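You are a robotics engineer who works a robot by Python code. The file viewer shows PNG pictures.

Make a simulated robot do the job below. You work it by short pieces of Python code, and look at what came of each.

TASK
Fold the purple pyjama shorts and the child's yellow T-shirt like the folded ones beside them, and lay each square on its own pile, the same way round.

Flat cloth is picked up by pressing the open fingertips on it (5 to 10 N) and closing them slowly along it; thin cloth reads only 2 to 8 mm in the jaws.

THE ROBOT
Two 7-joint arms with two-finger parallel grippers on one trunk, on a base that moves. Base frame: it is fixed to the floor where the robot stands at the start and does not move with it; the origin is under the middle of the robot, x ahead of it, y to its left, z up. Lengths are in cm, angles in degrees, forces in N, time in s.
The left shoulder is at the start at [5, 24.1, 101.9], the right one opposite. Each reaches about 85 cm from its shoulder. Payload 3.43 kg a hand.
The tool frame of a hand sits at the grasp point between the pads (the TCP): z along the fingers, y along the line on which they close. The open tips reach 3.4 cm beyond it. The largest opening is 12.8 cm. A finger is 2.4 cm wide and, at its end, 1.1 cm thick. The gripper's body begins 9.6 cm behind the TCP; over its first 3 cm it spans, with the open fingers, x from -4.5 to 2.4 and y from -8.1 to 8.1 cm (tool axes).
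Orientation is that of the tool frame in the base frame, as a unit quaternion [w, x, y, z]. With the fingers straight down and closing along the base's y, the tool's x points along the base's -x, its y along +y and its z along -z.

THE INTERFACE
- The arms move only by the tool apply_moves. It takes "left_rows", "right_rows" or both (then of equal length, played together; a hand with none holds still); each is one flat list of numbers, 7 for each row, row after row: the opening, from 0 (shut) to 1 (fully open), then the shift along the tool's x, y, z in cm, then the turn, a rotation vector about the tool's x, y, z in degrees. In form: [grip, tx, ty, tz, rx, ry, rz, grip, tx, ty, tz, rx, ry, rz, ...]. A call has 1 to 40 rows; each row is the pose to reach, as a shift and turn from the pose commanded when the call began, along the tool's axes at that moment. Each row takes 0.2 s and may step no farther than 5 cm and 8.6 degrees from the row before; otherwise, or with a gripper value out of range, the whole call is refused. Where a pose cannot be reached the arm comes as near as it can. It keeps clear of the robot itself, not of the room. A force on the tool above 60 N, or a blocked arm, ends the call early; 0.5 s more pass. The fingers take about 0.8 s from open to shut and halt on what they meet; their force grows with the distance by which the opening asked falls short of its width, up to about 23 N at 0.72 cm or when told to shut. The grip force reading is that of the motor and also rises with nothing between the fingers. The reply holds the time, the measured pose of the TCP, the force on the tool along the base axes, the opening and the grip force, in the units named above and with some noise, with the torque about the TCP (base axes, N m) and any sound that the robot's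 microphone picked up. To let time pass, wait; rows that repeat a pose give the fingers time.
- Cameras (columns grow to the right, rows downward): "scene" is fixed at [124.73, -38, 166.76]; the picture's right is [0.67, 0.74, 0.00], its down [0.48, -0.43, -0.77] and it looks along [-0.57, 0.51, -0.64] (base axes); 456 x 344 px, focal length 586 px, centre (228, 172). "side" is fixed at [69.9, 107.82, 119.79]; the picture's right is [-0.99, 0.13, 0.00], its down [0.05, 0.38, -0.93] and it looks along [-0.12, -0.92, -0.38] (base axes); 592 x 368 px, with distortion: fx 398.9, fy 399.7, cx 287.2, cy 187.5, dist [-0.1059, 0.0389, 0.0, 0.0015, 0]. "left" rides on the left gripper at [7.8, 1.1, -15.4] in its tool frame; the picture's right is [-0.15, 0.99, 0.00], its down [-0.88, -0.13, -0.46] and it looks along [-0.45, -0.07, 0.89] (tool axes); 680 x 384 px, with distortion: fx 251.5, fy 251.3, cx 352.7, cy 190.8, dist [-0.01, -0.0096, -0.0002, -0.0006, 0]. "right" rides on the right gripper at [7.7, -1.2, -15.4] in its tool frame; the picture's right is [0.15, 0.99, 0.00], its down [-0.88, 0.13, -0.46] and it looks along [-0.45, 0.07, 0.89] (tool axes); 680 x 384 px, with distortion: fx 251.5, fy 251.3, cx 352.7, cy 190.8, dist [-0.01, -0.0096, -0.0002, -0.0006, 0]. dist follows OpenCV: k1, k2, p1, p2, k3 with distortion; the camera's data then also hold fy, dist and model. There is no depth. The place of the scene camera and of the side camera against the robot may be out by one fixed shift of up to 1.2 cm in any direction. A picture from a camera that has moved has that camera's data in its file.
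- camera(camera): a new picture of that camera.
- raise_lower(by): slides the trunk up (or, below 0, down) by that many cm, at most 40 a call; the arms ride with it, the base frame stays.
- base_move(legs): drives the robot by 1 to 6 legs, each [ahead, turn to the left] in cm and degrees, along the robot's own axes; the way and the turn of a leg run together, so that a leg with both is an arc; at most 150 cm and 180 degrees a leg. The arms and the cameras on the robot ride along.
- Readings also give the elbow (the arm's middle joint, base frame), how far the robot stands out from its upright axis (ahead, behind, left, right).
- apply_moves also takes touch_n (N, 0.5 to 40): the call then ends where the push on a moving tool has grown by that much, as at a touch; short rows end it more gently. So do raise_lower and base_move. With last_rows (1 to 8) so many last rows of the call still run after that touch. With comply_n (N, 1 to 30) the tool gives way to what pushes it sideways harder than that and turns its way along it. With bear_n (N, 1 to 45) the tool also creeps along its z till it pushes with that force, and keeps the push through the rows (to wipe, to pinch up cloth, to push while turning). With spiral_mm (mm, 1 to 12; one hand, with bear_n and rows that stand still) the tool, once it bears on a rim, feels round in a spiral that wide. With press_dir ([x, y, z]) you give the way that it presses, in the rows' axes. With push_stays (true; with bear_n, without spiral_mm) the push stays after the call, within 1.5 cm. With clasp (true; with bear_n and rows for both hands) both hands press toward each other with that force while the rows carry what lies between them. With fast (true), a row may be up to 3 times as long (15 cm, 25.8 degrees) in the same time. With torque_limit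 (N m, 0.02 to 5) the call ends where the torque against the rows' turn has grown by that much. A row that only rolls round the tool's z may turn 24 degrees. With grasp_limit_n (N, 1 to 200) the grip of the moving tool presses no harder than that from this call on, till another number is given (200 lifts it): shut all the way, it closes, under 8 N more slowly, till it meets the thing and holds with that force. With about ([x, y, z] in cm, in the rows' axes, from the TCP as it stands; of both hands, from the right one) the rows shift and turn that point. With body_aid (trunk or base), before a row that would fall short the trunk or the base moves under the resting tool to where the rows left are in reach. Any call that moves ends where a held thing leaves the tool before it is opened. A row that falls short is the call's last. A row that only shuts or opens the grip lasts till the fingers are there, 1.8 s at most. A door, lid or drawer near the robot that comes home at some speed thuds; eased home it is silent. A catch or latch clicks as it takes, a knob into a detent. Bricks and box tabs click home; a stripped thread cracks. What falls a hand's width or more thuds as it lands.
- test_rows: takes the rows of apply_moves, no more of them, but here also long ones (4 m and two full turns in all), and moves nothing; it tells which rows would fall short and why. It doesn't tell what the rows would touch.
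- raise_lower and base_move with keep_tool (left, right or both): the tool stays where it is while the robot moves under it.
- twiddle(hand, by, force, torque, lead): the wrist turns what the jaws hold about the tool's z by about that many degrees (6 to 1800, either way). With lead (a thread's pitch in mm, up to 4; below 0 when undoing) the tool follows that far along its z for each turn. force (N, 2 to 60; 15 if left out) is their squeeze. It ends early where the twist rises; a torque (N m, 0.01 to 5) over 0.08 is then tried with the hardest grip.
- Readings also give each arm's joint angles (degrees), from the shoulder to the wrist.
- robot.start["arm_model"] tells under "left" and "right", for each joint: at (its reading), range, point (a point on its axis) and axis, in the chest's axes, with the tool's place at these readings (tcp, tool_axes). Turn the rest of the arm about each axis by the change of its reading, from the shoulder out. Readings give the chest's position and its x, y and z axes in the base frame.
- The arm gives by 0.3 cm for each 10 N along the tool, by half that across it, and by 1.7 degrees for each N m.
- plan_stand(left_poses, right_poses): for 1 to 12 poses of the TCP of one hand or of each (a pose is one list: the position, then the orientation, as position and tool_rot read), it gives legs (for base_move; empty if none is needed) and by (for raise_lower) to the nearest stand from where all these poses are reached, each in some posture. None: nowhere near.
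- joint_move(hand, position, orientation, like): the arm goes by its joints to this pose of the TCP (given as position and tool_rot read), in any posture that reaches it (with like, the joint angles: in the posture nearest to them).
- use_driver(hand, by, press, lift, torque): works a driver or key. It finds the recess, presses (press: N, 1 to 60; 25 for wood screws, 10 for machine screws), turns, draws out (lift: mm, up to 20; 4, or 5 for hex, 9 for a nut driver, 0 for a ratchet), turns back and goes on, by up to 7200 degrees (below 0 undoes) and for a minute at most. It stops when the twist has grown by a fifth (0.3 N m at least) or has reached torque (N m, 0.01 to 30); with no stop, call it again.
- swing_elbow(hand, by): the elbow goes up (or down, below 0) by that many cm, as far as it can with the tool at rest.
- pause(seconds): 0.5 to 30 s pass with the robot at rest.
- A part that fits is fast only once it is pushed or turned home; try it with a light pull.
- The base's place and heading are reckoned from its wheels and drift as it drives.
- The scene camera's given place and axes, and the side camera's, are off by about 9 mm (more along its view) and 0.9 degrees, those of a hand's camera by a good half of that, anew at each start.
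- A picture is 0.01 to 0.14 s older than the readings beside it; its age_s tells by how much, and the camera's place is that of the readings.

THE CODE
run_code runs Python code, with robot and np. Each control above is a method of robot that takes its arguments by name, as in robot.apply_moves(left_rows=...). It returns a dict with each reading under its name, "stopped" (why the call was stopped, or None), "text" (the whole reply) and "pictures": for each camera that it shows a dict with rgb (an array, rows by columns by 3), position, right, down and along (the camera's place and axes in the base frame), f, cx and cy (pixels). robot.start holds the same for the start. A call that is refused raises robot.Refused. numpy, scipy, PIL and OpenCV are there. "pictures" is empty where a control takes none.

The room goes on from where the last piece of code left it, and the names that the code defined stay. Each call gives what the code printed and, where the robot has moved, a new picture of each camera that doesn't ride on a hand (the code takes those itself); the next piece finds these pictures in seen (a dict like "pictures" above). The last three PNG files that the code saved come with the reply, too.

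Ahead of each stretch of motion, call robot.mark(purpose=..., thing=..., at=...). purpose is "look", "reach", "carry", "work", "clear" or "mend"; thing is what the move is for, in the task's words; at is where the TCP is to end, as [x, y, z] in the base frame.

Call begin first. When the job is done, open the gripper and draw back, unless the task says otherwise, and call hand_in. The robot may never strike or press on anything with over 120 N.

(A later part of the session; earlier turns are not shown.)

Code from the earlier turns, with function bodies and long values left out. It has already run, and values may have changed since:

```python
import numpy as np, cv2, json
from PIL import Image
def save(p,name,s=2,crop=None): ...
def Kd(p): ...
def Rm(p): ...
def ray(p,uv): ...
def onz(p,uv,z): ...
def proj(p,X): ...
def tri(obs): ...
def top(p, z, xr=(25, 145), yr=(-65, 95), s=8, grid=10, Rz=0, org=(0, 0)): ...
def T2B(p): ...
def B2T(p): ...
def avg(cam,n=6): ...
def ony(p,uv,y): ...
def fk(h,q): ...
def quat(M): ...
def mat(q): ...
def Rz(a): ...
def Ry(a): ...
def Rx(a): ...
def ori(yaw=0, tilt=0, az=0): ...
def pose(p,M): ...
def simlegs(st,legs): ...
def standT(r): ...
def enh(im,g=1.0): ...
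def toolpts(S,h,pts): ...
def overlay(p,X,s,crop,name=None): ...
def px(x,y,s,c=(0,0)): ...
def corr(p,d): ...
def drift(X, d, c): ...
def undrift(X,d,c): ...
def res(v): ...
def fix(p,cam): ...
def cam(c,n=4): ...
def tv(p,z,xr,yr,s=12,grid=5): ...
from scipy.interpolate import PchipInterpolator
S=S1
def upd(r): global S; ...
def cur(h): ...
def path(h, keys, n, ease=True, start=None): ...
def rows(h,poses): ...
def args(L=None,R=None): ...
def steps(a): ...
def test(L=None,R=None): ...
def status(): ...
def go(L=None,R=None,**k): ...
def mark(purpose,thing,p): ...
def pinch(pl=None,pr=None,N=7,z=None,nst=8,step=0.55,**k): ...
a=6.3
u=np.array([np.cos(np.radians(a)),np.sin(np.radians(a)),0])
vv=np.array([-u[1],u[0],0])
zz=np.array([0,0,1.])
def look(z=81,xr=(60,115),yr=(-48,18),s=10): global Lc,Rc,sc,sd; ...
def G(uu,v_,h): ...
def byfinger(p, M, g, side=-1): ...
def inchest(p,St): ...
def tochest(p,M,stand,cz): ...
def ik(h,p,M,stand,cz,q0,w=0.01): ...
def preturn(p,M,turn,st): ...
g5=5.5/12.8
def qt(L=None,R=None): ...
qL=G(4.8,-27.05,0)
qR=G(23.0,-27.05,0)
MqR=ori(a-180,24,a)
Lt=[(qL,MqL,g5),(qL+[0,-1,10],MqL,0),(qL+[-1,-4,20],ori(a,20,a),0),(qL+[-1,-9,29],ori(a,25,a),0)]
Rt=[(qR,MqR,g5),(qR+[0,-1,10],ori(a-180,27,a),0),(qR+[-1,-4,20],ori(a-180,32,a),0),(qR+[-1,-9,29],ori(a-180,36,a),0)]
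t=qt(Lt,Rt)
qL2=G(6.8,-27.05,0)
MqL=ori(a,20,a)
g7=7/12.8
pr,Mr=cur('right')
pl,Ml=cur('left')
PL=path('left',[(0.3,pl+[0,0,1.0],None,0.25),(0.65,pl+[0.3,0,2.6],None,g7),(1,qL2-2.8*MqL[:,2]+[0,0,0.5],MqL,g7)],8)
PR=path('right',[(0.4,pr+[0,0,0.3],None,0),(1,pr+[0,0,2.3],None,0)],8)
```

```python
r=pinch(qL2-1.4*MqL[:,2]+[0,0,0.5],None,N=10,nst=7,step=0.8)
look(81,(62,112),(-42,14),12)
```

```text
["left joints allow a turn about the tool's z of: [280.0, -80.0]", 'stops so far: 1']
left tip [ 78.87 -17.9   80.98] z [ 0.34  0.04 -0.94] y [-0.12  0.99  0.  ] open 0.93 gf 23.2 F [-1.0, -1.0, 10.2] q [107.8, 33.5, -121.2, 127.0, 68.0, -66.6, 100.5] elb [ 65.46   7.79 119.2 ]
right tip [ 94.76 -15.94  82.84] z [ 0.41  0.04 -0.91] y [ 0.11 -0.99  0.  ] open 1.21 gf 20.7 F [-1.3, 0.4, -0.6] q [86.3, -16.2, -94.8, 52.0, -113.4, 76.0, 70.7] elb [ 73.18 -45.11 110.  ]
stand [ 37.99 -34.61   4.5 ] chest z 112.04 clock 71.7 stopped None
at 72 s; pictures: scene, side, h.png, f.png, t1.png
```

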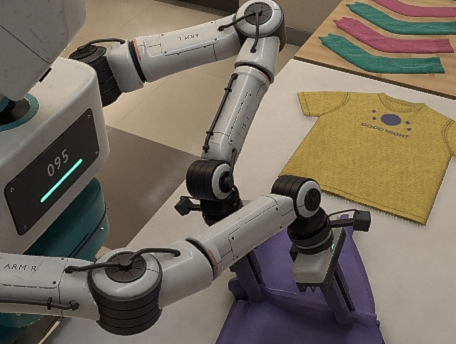

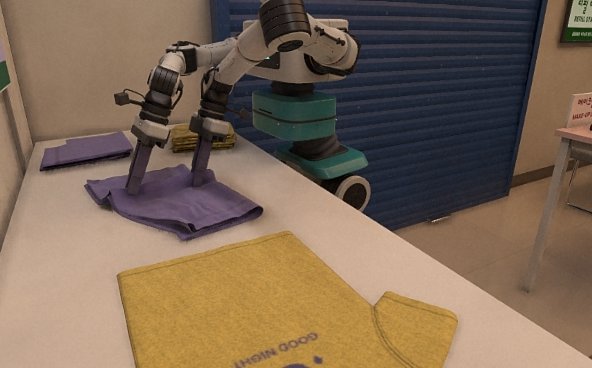

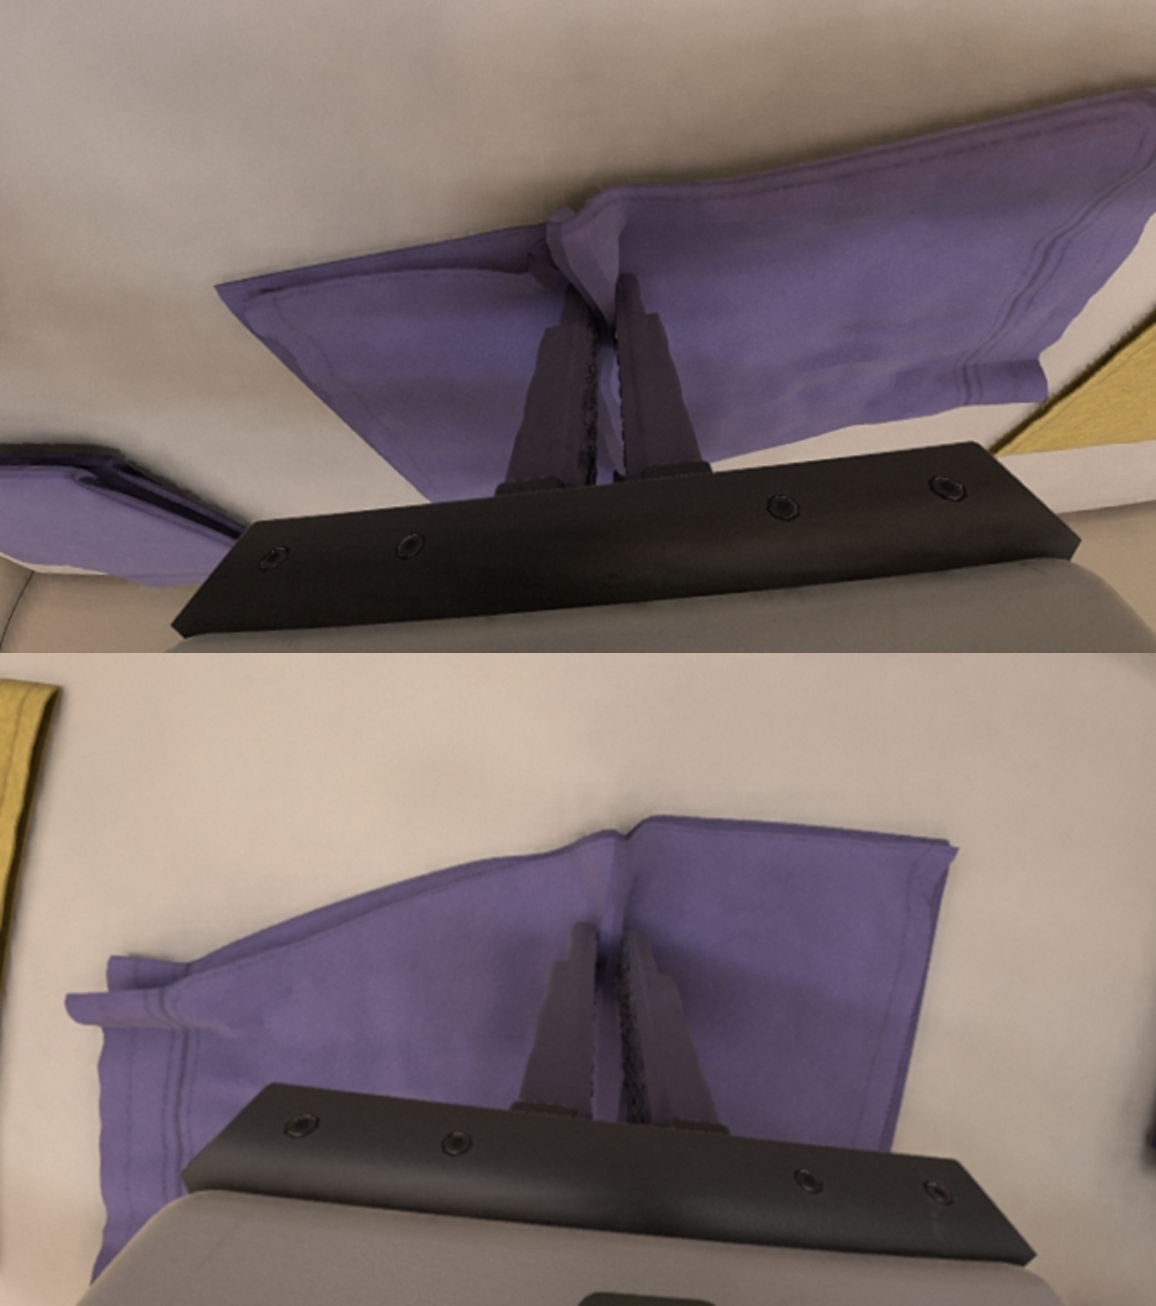

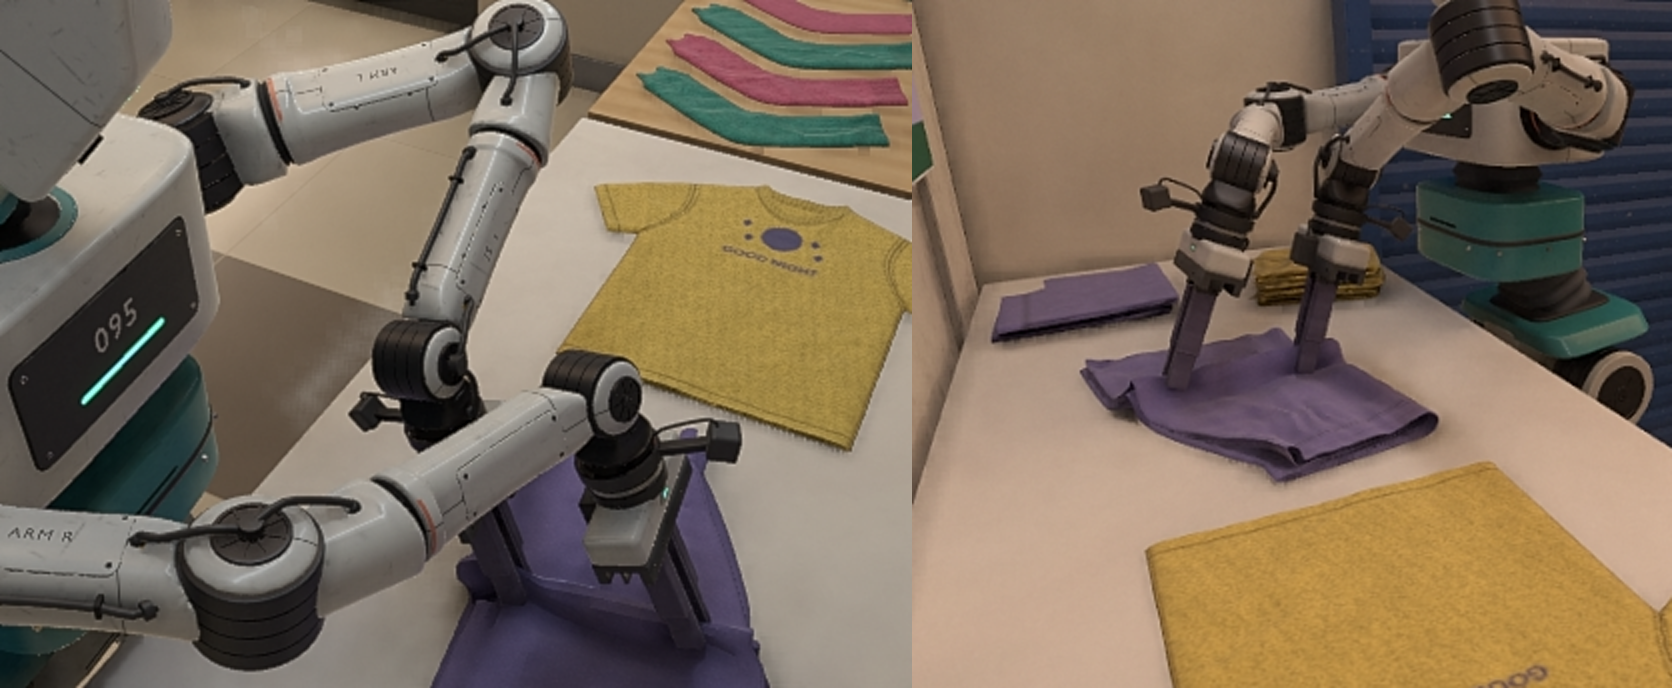

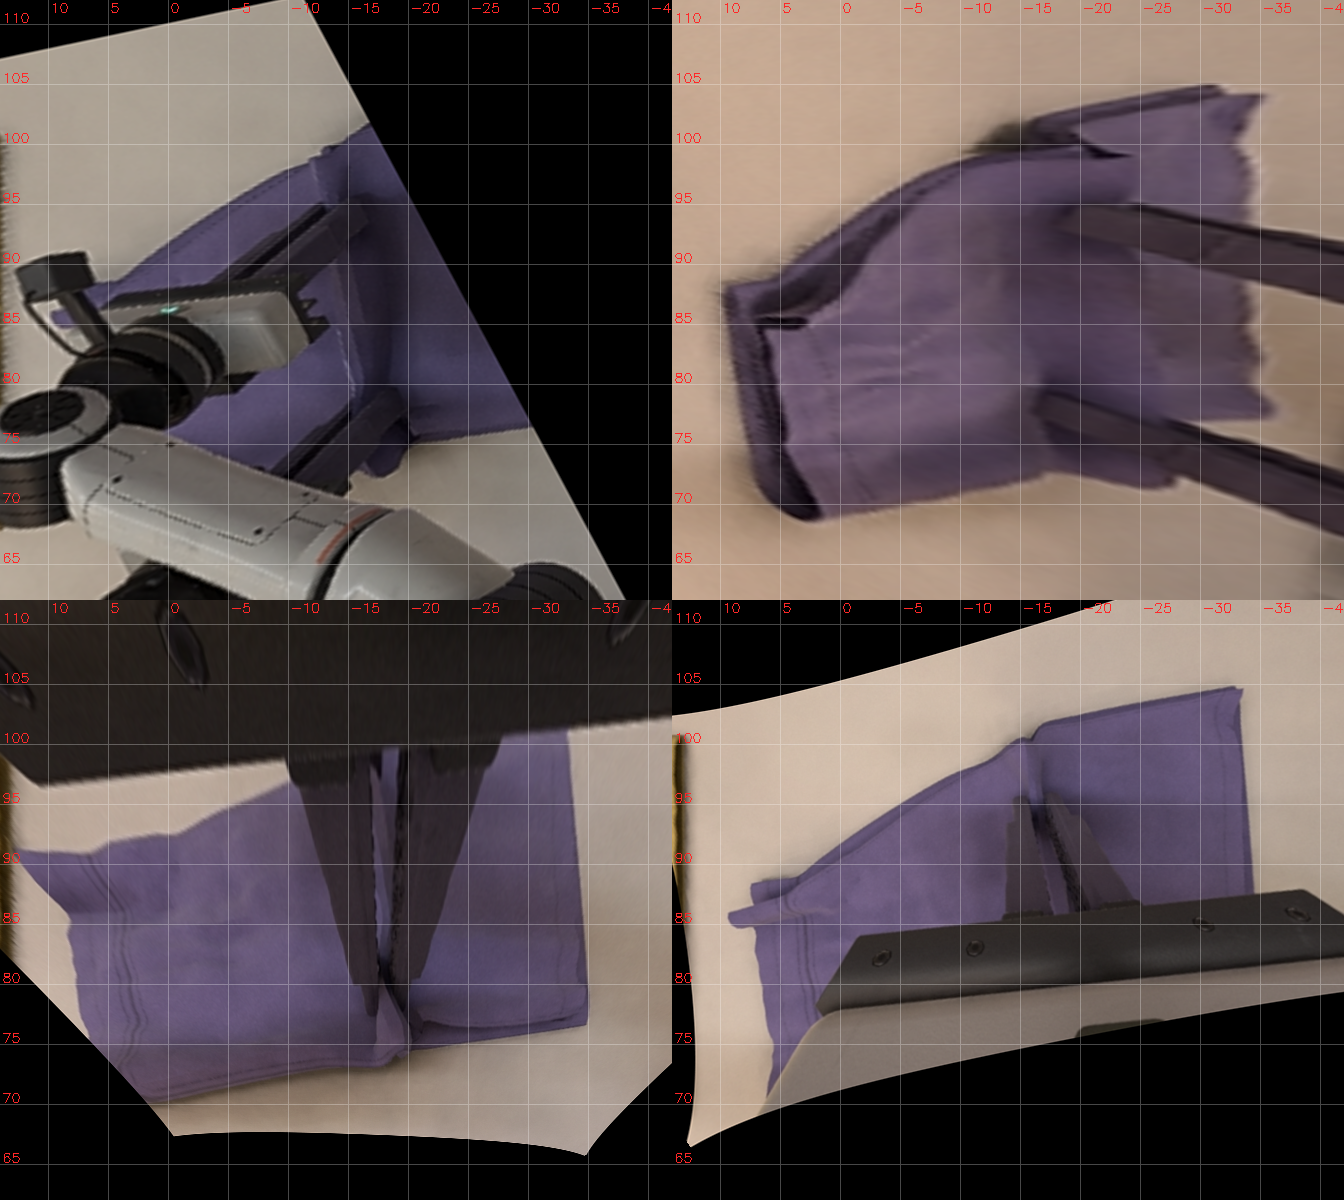

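```python
pl,Ml=cur('left');pr,Mr=cur('right')
d=[(0.3,np.array([0,-0.5,9])),(0.65,np.array([-1,-3.5,19])),(1,np.array([-2,-8,28]))]
PL=path('left',[(t,pl+x,Ml,0) for t,x in d],18)
PR=path('right',[(t,pr+x,ori(a-180,24+6*t,a),0) for t,x in d],18)
mark('work','purple pyjama shorts',PR[-1][0])
if 'every row' in test(PL,PR):
    go(PL,PR);look(81,(62,112),(-42,14),8)
```

```text
left_rows max step 2.07 0.0
right_rows max step 2.06 0.4
every row is in reach
["left joints allow a turn about the tool's z of: [140.0, -110.0]", "right joints allow a turn about the tool's z of: [110.0, -240.0]", 'stops so far: 1']
left tip [ 76.86 -25.78 108.55] z [ 0.33  0.04 -0.94] y [-0.12  0.99  0.  ] open 0.81 gf 22.1 F [-0.8, -0.6, -2.6] q [135.3, 23.5, -94.8, 108.8, 114.2, -88.8, 85.7] elb [ 60.81   2.23 132.5 ]
right tip [ 92.98 -23.98 110.87] z [ 0.49  0.05 -0.87] y [ 0.11 -0.99  0.  ] open 1.18 gf 20.4 F [-1.2, 0.8, -2.5] q [112.9, -1.3, -78.0, 68.8, -100.6, 98.1, 67.3] elb [ 73.   -53.01 124.3 ]
stand [ 37.99 -34.61   4.5 ] chest z 111.86 clock 75.7 stopped None
at 77 s; pictures: scene, side, h.png, f.png, t1.png
```

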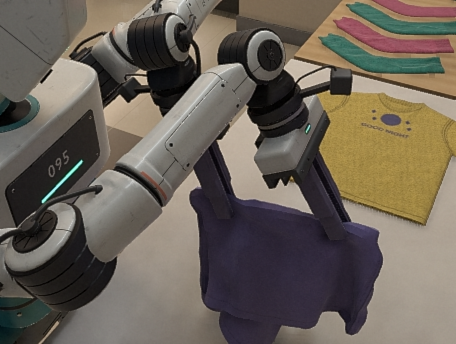

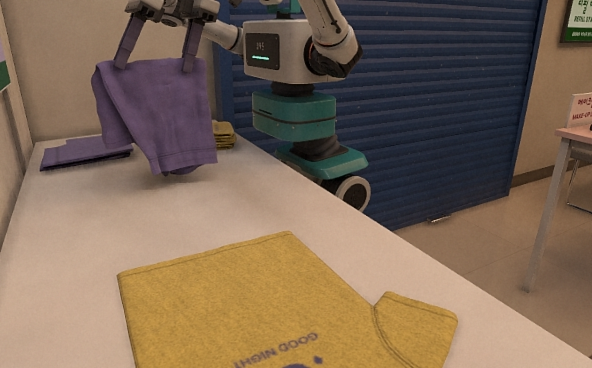

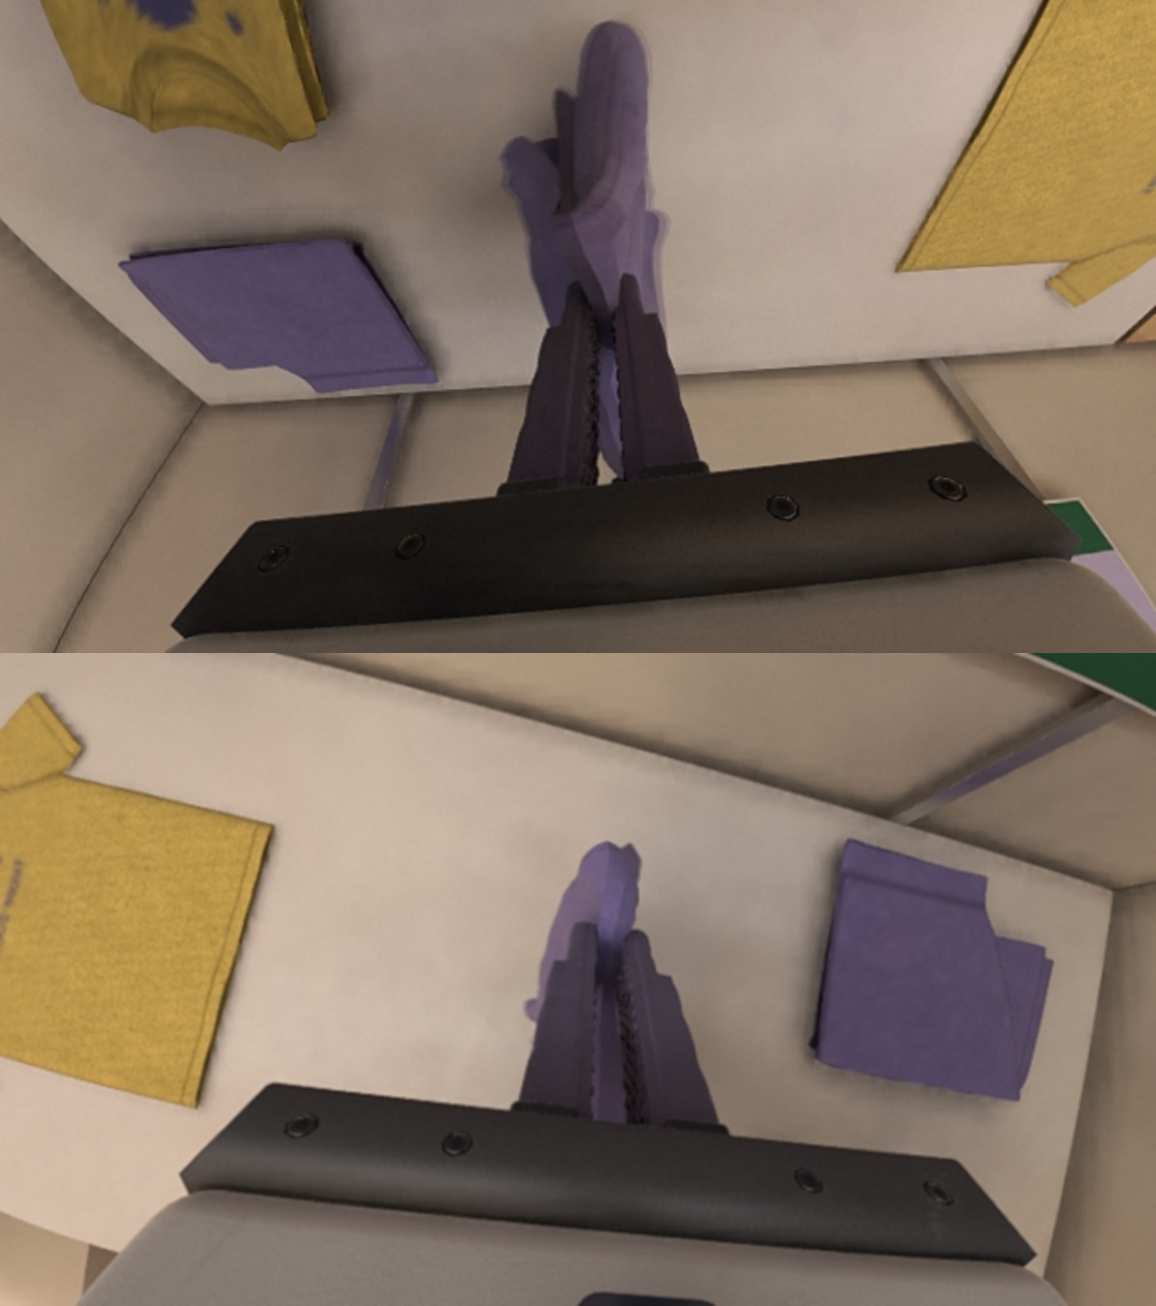

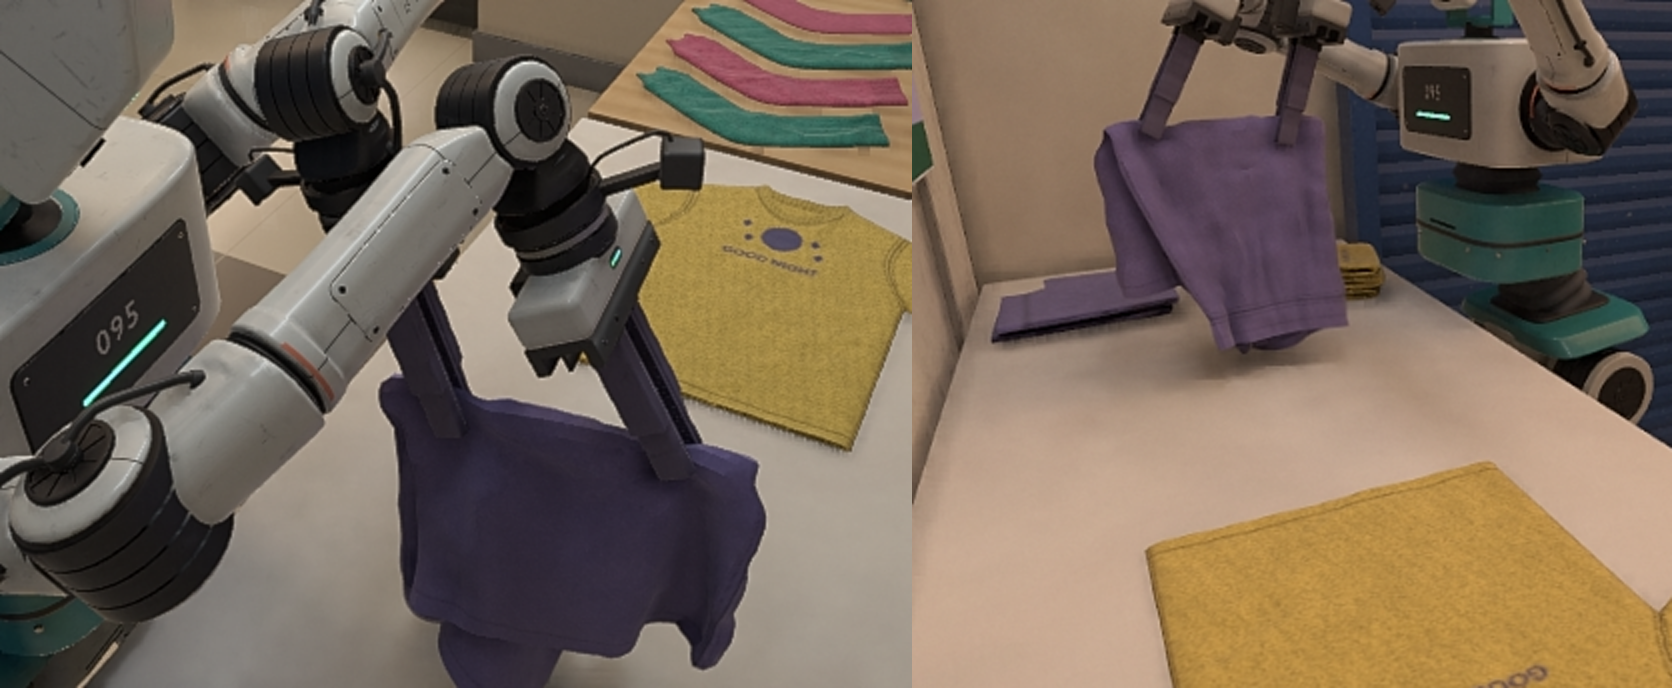

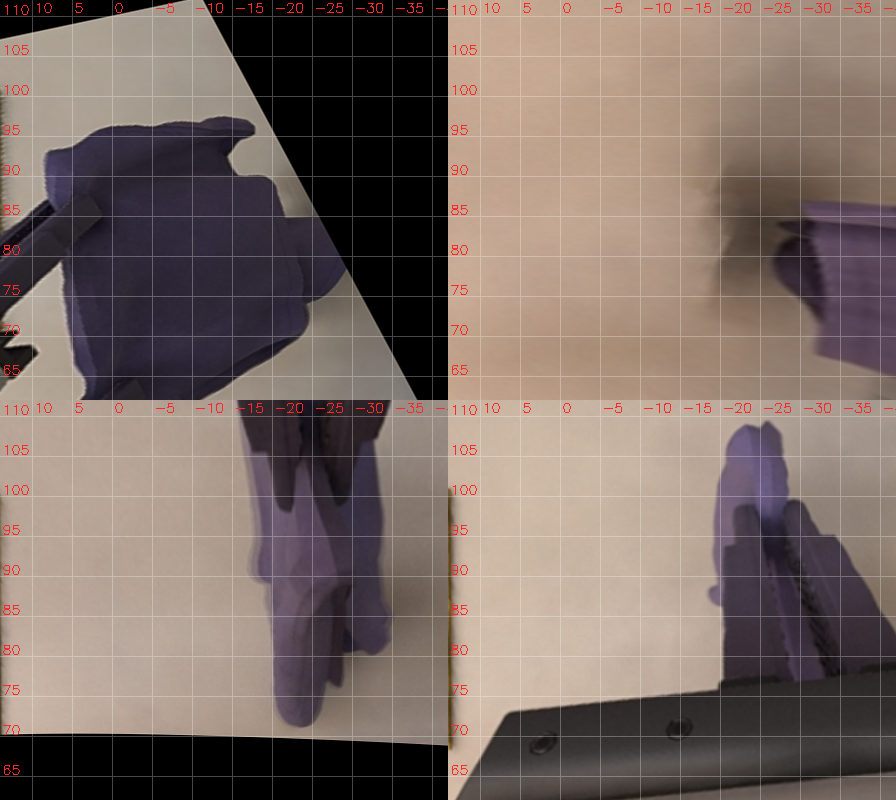

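```python
sd=cam('side',8);sc=cam('scene',8);Rc=cam('right',6);Lc=cam('left',6)
save(enh(sd['rgb'][40:190,75:235]),'s.png',7)
save(enh(sc['rgb'][170:344,175:400]),'s2.png',6)
Image.fromarray(np.hstack([tv(Rc,82.6,(85,122),(-86,-46),18),tv(Lc,82.6,(85,122),(-86,-46),18)])).save('t1.png')
```

```text
at 77 s; pictures: s.png, s2.png, t1.png
```

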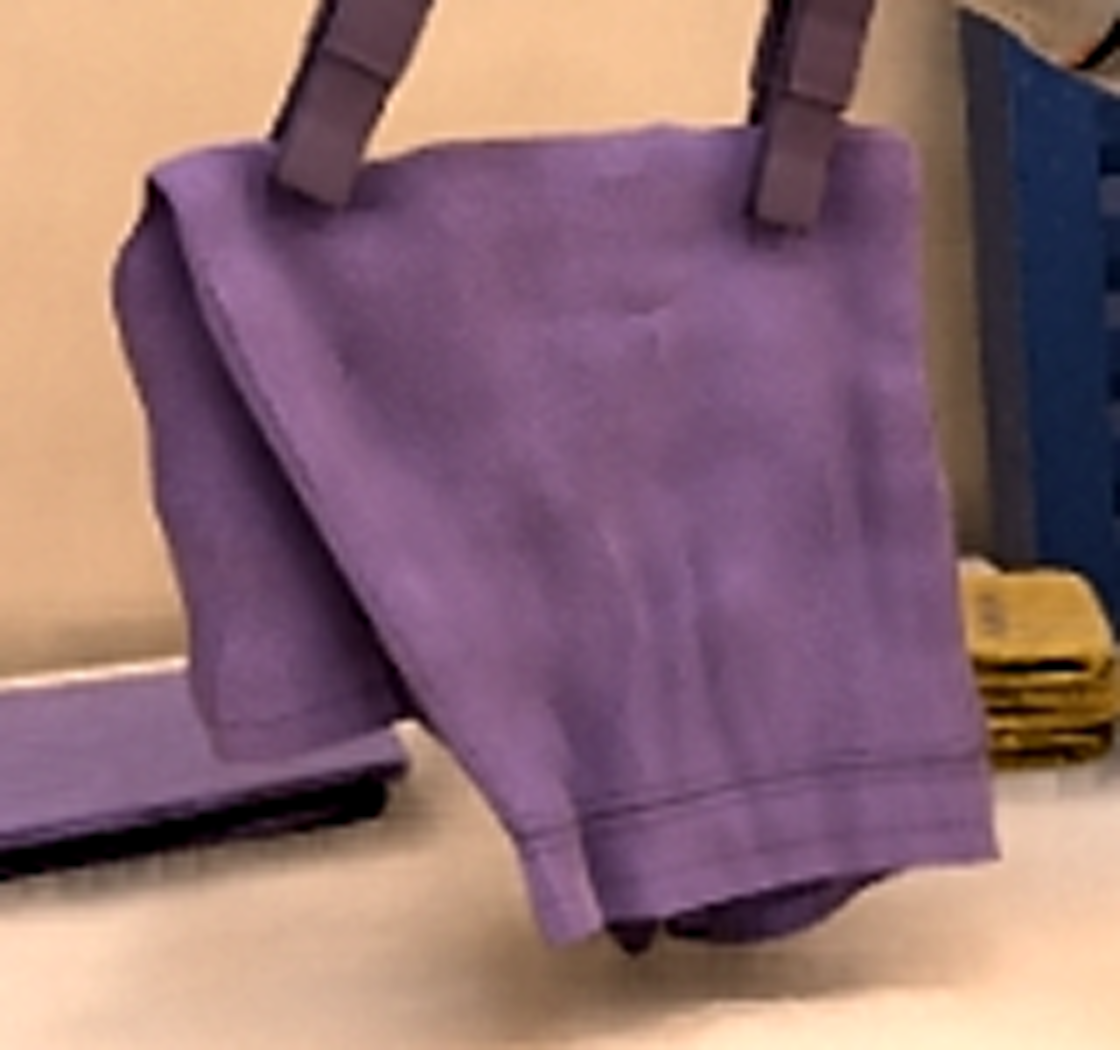

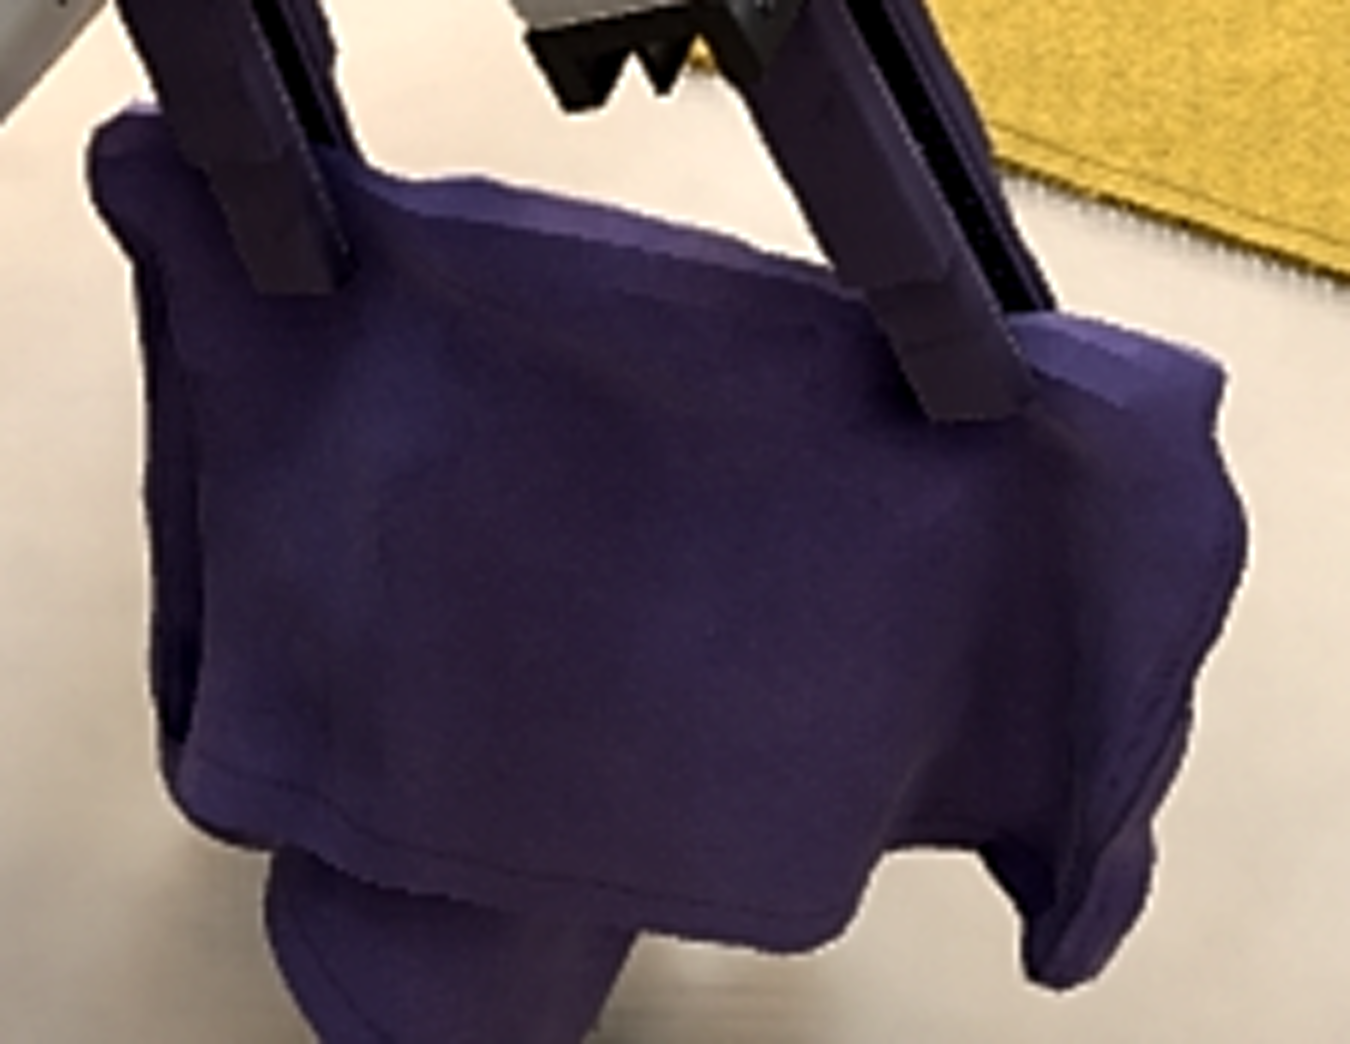

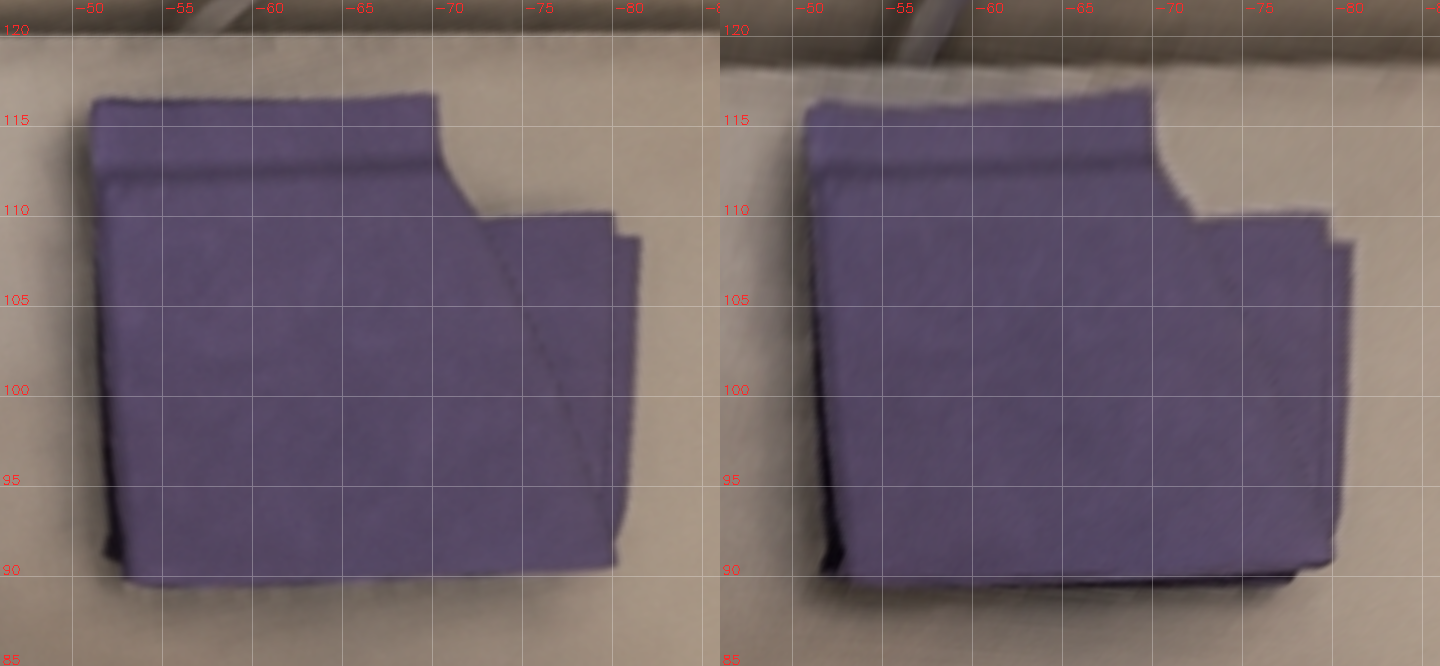

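```python
pl0,Ml0=cur('left');pr0,Mr0=cur('right')
sep=float((pr0-pl0)@u);print(sep,(pr0-pl0)@vv,(pr0-pl0)[2])
def pack(c,psi,pitch,lay=0.,dtl=0,dtr=0,sp=0.):
    # c: point on the line through the right tip, midway between the hands
    uu=np.array([np.cos(np.radians(psi)),np.sin(np.radians(psi)),0]);w=np.array([-uu[1],uu[0],0])
    Fm=Rz(psi+90)@Ry(-pitch)@Rz(-90-a)
    off=2.3*(np.sin(np.radians(lay))*w-np.cos(np.radians(lay))*zz)
    c=np.array(c,float)
    return (c-uu*(sep+sp)/2+off,Fm@ori(a,20+dtl,a),0),(c+uu*(sep+sp)/2,Fm@ori(a-180,30+dtr,a),0)
# in the pile: u=0 at Y=-52.4 (near edge); left tip u=6.8, right tip u=23 -> middle u=14.9
for bx,by,bh in[(38,-34.6,4.5),(38,-34.6,-3),(35,-35,-10),(37.5,-40,0),(37.5,-44,0),(37.5,-48,0),(36,-44,-5)]:
    for pitch in(60,75):
        l,r_=pack([115,-66.2,108.3],-87.3,pitch)
        A1=ik('left',l[0],l[1],[bx,by,bh],111.9,[120,0,-120,60,80,-50,20]);B1=ik('right',r_[0],r_[1],[bx,by,bh],111.9,[114,10,-110,50,-70,30,100])
        print((bx,by,bh),pitch,A1,B1)
```

```text
16.21554425134069 0.021845411743549502 2.3211006510092886
(38, -34.6, 4.5) 60 (array([ 97., -20., -91.,  39.,  51., -40., -25.]), np.float64(6.3), array([ 70., -20., 115.])) (array([ 123.,   38., -132.,   75., -126.,   58.,  161.]), np.float64(0.06), array([ 68., -74., 125.]))
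(38, -34.6, 4.5) 75 (array([ 91., -20., -91.,  43.,  22., -38., -10.]), np.float64(4.97), array([ 70., -20., 112.])) (array([ 100.,   50., -101.,   84., -160.,   66.,  169.]), np.float64(0.07), array([ 68., -79., 115.]))
(38, -34.6, -3) 60 (array([ 98., -20., -93.,  30.,  55., -43., -28.]), np.float64(2.5), array([ 72., -25., 116.])) (array([ 120.,   24., -134.,   64., -118.,   51.,  159.]), np.float64(0.06), array([ 67., -71., 125.]))
(38, -34.6, -3) 75 (array([ 93., -20., -96.,  35.,  27., -40.,  -8.]), np.float64(1.02), array([ 72., -25., 113.])) (array([  99.,   36., -101.,   74., -158.,   62.,  169.]), np.float64(0.07), array([ 67., -77., 116.]))
(35, -35, -10) 60 (array([  99.,  -20., -107.,   16.,   75.,  -39.,  -36.]), np.float64(0.9), array([ 70., -29., 116.])) (array([ 109.,    3., -137.,   31.,  -97.,   43.,  141.]), np.float64(0.04), array([ 65., -65., 121.]))
(35, -35, -10) 75 (array([ 104.,  -19., -136.,   33.,   58.,  -31.,    6.]), np.float64(0.04), array([ 70., -28., 117.])) (array([ 101.,   15., -110.,   50., -149.,   49.,  169.]), np.float64(0.08), array([ 64., -71., 117.]))
(37.5, -40, 0) 60 (array([100., -20., -98.,  28.,  65., -40., -33.]), np.float64(0.81), array([ 71., -28., 116.])) (array([ 122.,   21., -136.,   67., -117.,   56.,  164.]), np.float64(0.05), array([ 68., -74., 126.]))
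(37.5, -40, 0) 75 (array([ 105.,  -20., -125.,   41.,   46.,  -32.,    8.]), np.float64(0.04), array([ 70., -28., 118.])) (array([  97.,   35.,  -97.,   77., -160.,   70.,  169.]), np.float64(0.07), array([ 69., -80., 115.]))
(37.5, -44, 0) 60 (array([ 108.,  -14., -119.,   39.,   81.,  -34.,  -25.]), np.float64(0.06), array([ 71., -29., 120.])) (array([ 122.,   16., -137.,   65., -114.,   57.,  166.]), np.float64(0.05), array([ 69., -75., 127.]))
(37.5, -44, 0) 75 (array([ 110.,  -14., -130.,   53.,   41.,  -32.,   19.]), np.float64(0.02), array([ 71., -29., 121.])) (array([  96.,   30.,  -95.,   76., -161.,   74.,  169.]), np.float64(0.15), array([ 70., -82., 115.]))
(37.5, -48, 0) 60 (array([ 112.,   -7., -122.,   50.,   78.,  -32.,  -19.]), np.float64(0.04), array([ 71., -29., 122.])) (array([ 122.,   10., -139.,   63., -110.,   59.,  168.]), np.float64(0.05), array([ 69., -76., 127.]))
(37.5, -48, 0) 75 (array([ 111.,   -5., -127.,   62.,   34.,  -34.,   21.]), np.float64(0.03), array([ 72., -28., 122.])) (array([  95.,   25.,  -94.,   73., -161.,   77.,  169.]), np.float64(0.34), array([ 71., -83., 115.]))
(36, -44, -5) 60 (array([ 110.,   -8., -122.,   44.,   79.,  -34.,  -21.]), np.float64(0.05), array([ 72., -29., 121.])) (array([ 117.,    4., -139.,   50., -105.,   52.,  159.]), np.float64(0.05), array([ 67., -72., 125.]))
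(36, -44, -5) 75 (array([ 111.,   -7., -131.,   56.,   39.,  -34.,   20.]), np.float64(0.02), array([ 72., -28., 122.])) (array([  97.,   19.,  -98.,   63., -158.,   67.,  169.]), np.float64(0.08), array([ 68., -79., 115.]))
at 77 s; pictures: none, as the robot has not moved
```

```python
c0=pr0-u*sep/2
def packpath(keys,n,ease=True):
    # keys: (t, dict of pack args); first key is t=0
    ks=sorted(set(k for t,d in keys for k in d));ts=[t for t,d in keys]
    uu=np.arange(1,n+1)/n
    if ease: uu=0.55*uu+0.45*(3*uu**2-2*uu**3)
    I={k:PchipInterpolator(ts,np.array([d.get(k,0) for t,d in keys],float))(np.clip(uu,0,1)) for k in ks}
    o=[pack(**{k:I[k][i] for k in ks}) for i in range(n)]
    return [x[0] for x in o],[x[1] for x in o]
K0=dict(c=c0,psi=a,pitch=0)
K1=dict(c=[87,-30,116],psi=-50,pitch=20)
PL,PR=packpath([(0,K0),(1,K1)],14)
st=standT(S);legs=[[-13,10],[0,-48],[10.5,25.5]];print([simlegs(st,legs[:i+1]) for i in range(3)])
mark('carry','purple pyjama shorts',[92,-74,85])
if 'every row' in test(PL,PR):
    go(PL,PR)
    upd(robot.base_move(legs=legs));status()
    look(82.6,(80,125),(-90,-40),11)
```

```text
[array([ 25.18, -36.75,  14.5 ]), array([ 25.18, -36.75, -33.5 ]), array([ 34.92, -40.44,  -8.  ])]
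left_rows max step 0.65 5.2
right_rows max step 1.13 5.2
every row is in reach
["left joints allow a turn about the tool's z of: [140.0, -160.0]", "right joints allow a turn about the tool's z of: [50.0, -290.0]", 'stops so far: 1']
left tip [ 81.78 -23.85 113.66] z [ 0.47 -0.05 -0.88] y [0.72 0.6  0.35] open 0.81 gf 22.3 F [0.1, -0.8, -1.7] q [130.3, 30.2, -86.4, 106.2, 104.3, -91.2, 20.0] elb [ 60.95   5.58 130.  ]
right tip [ 92.26 -36.18 115.93] z [ 0.55 -0.19 -0.82] y [-0.72 -0.6  -0.34] open 1.18 gf 20.7 F [-1.4, 2.5, -0.1] q [129.6, 9.5, -93.8, 79.0, -87.9, 101.3, 124.9] elb [ 69.1  -59.16 131.5 ]
stand [ 37.99 -34.61   4.5 ] chest z 111.9 clock 80.7 stopped None
left tip [ 79.55 -40.7  113.64] z [ 0.45 -0.16 -0.88] y [0.84 0.41 0.35] open 0.78 gf 21.6 F [0.2, 0.8, 0.3] q [130.2, 30.2, -86.2, 106.2, 104.2, -91.3, 19.9] elb [ 66.27  -7.16 129.9 ]
right tip [ 86.76 -55.19 115.93] z [ 0.49 -0.31 -0.82] y [-0.84 -0.42 -0.34] open 1.18 gf 20.6 F [-0.1, 2.4, -0.9] q [129.6, 9.6, -93.7, 79.2, -87.9, 101.4, 124.9] elb [ 58.82 -72.15 131.5 ]
stand [ 34.63 -40.56  -8.8 ] chest z 111.9 clock 86.1 stopped None
at 88 s; pictures: scene, side, h.png, f.png, t1.png
```

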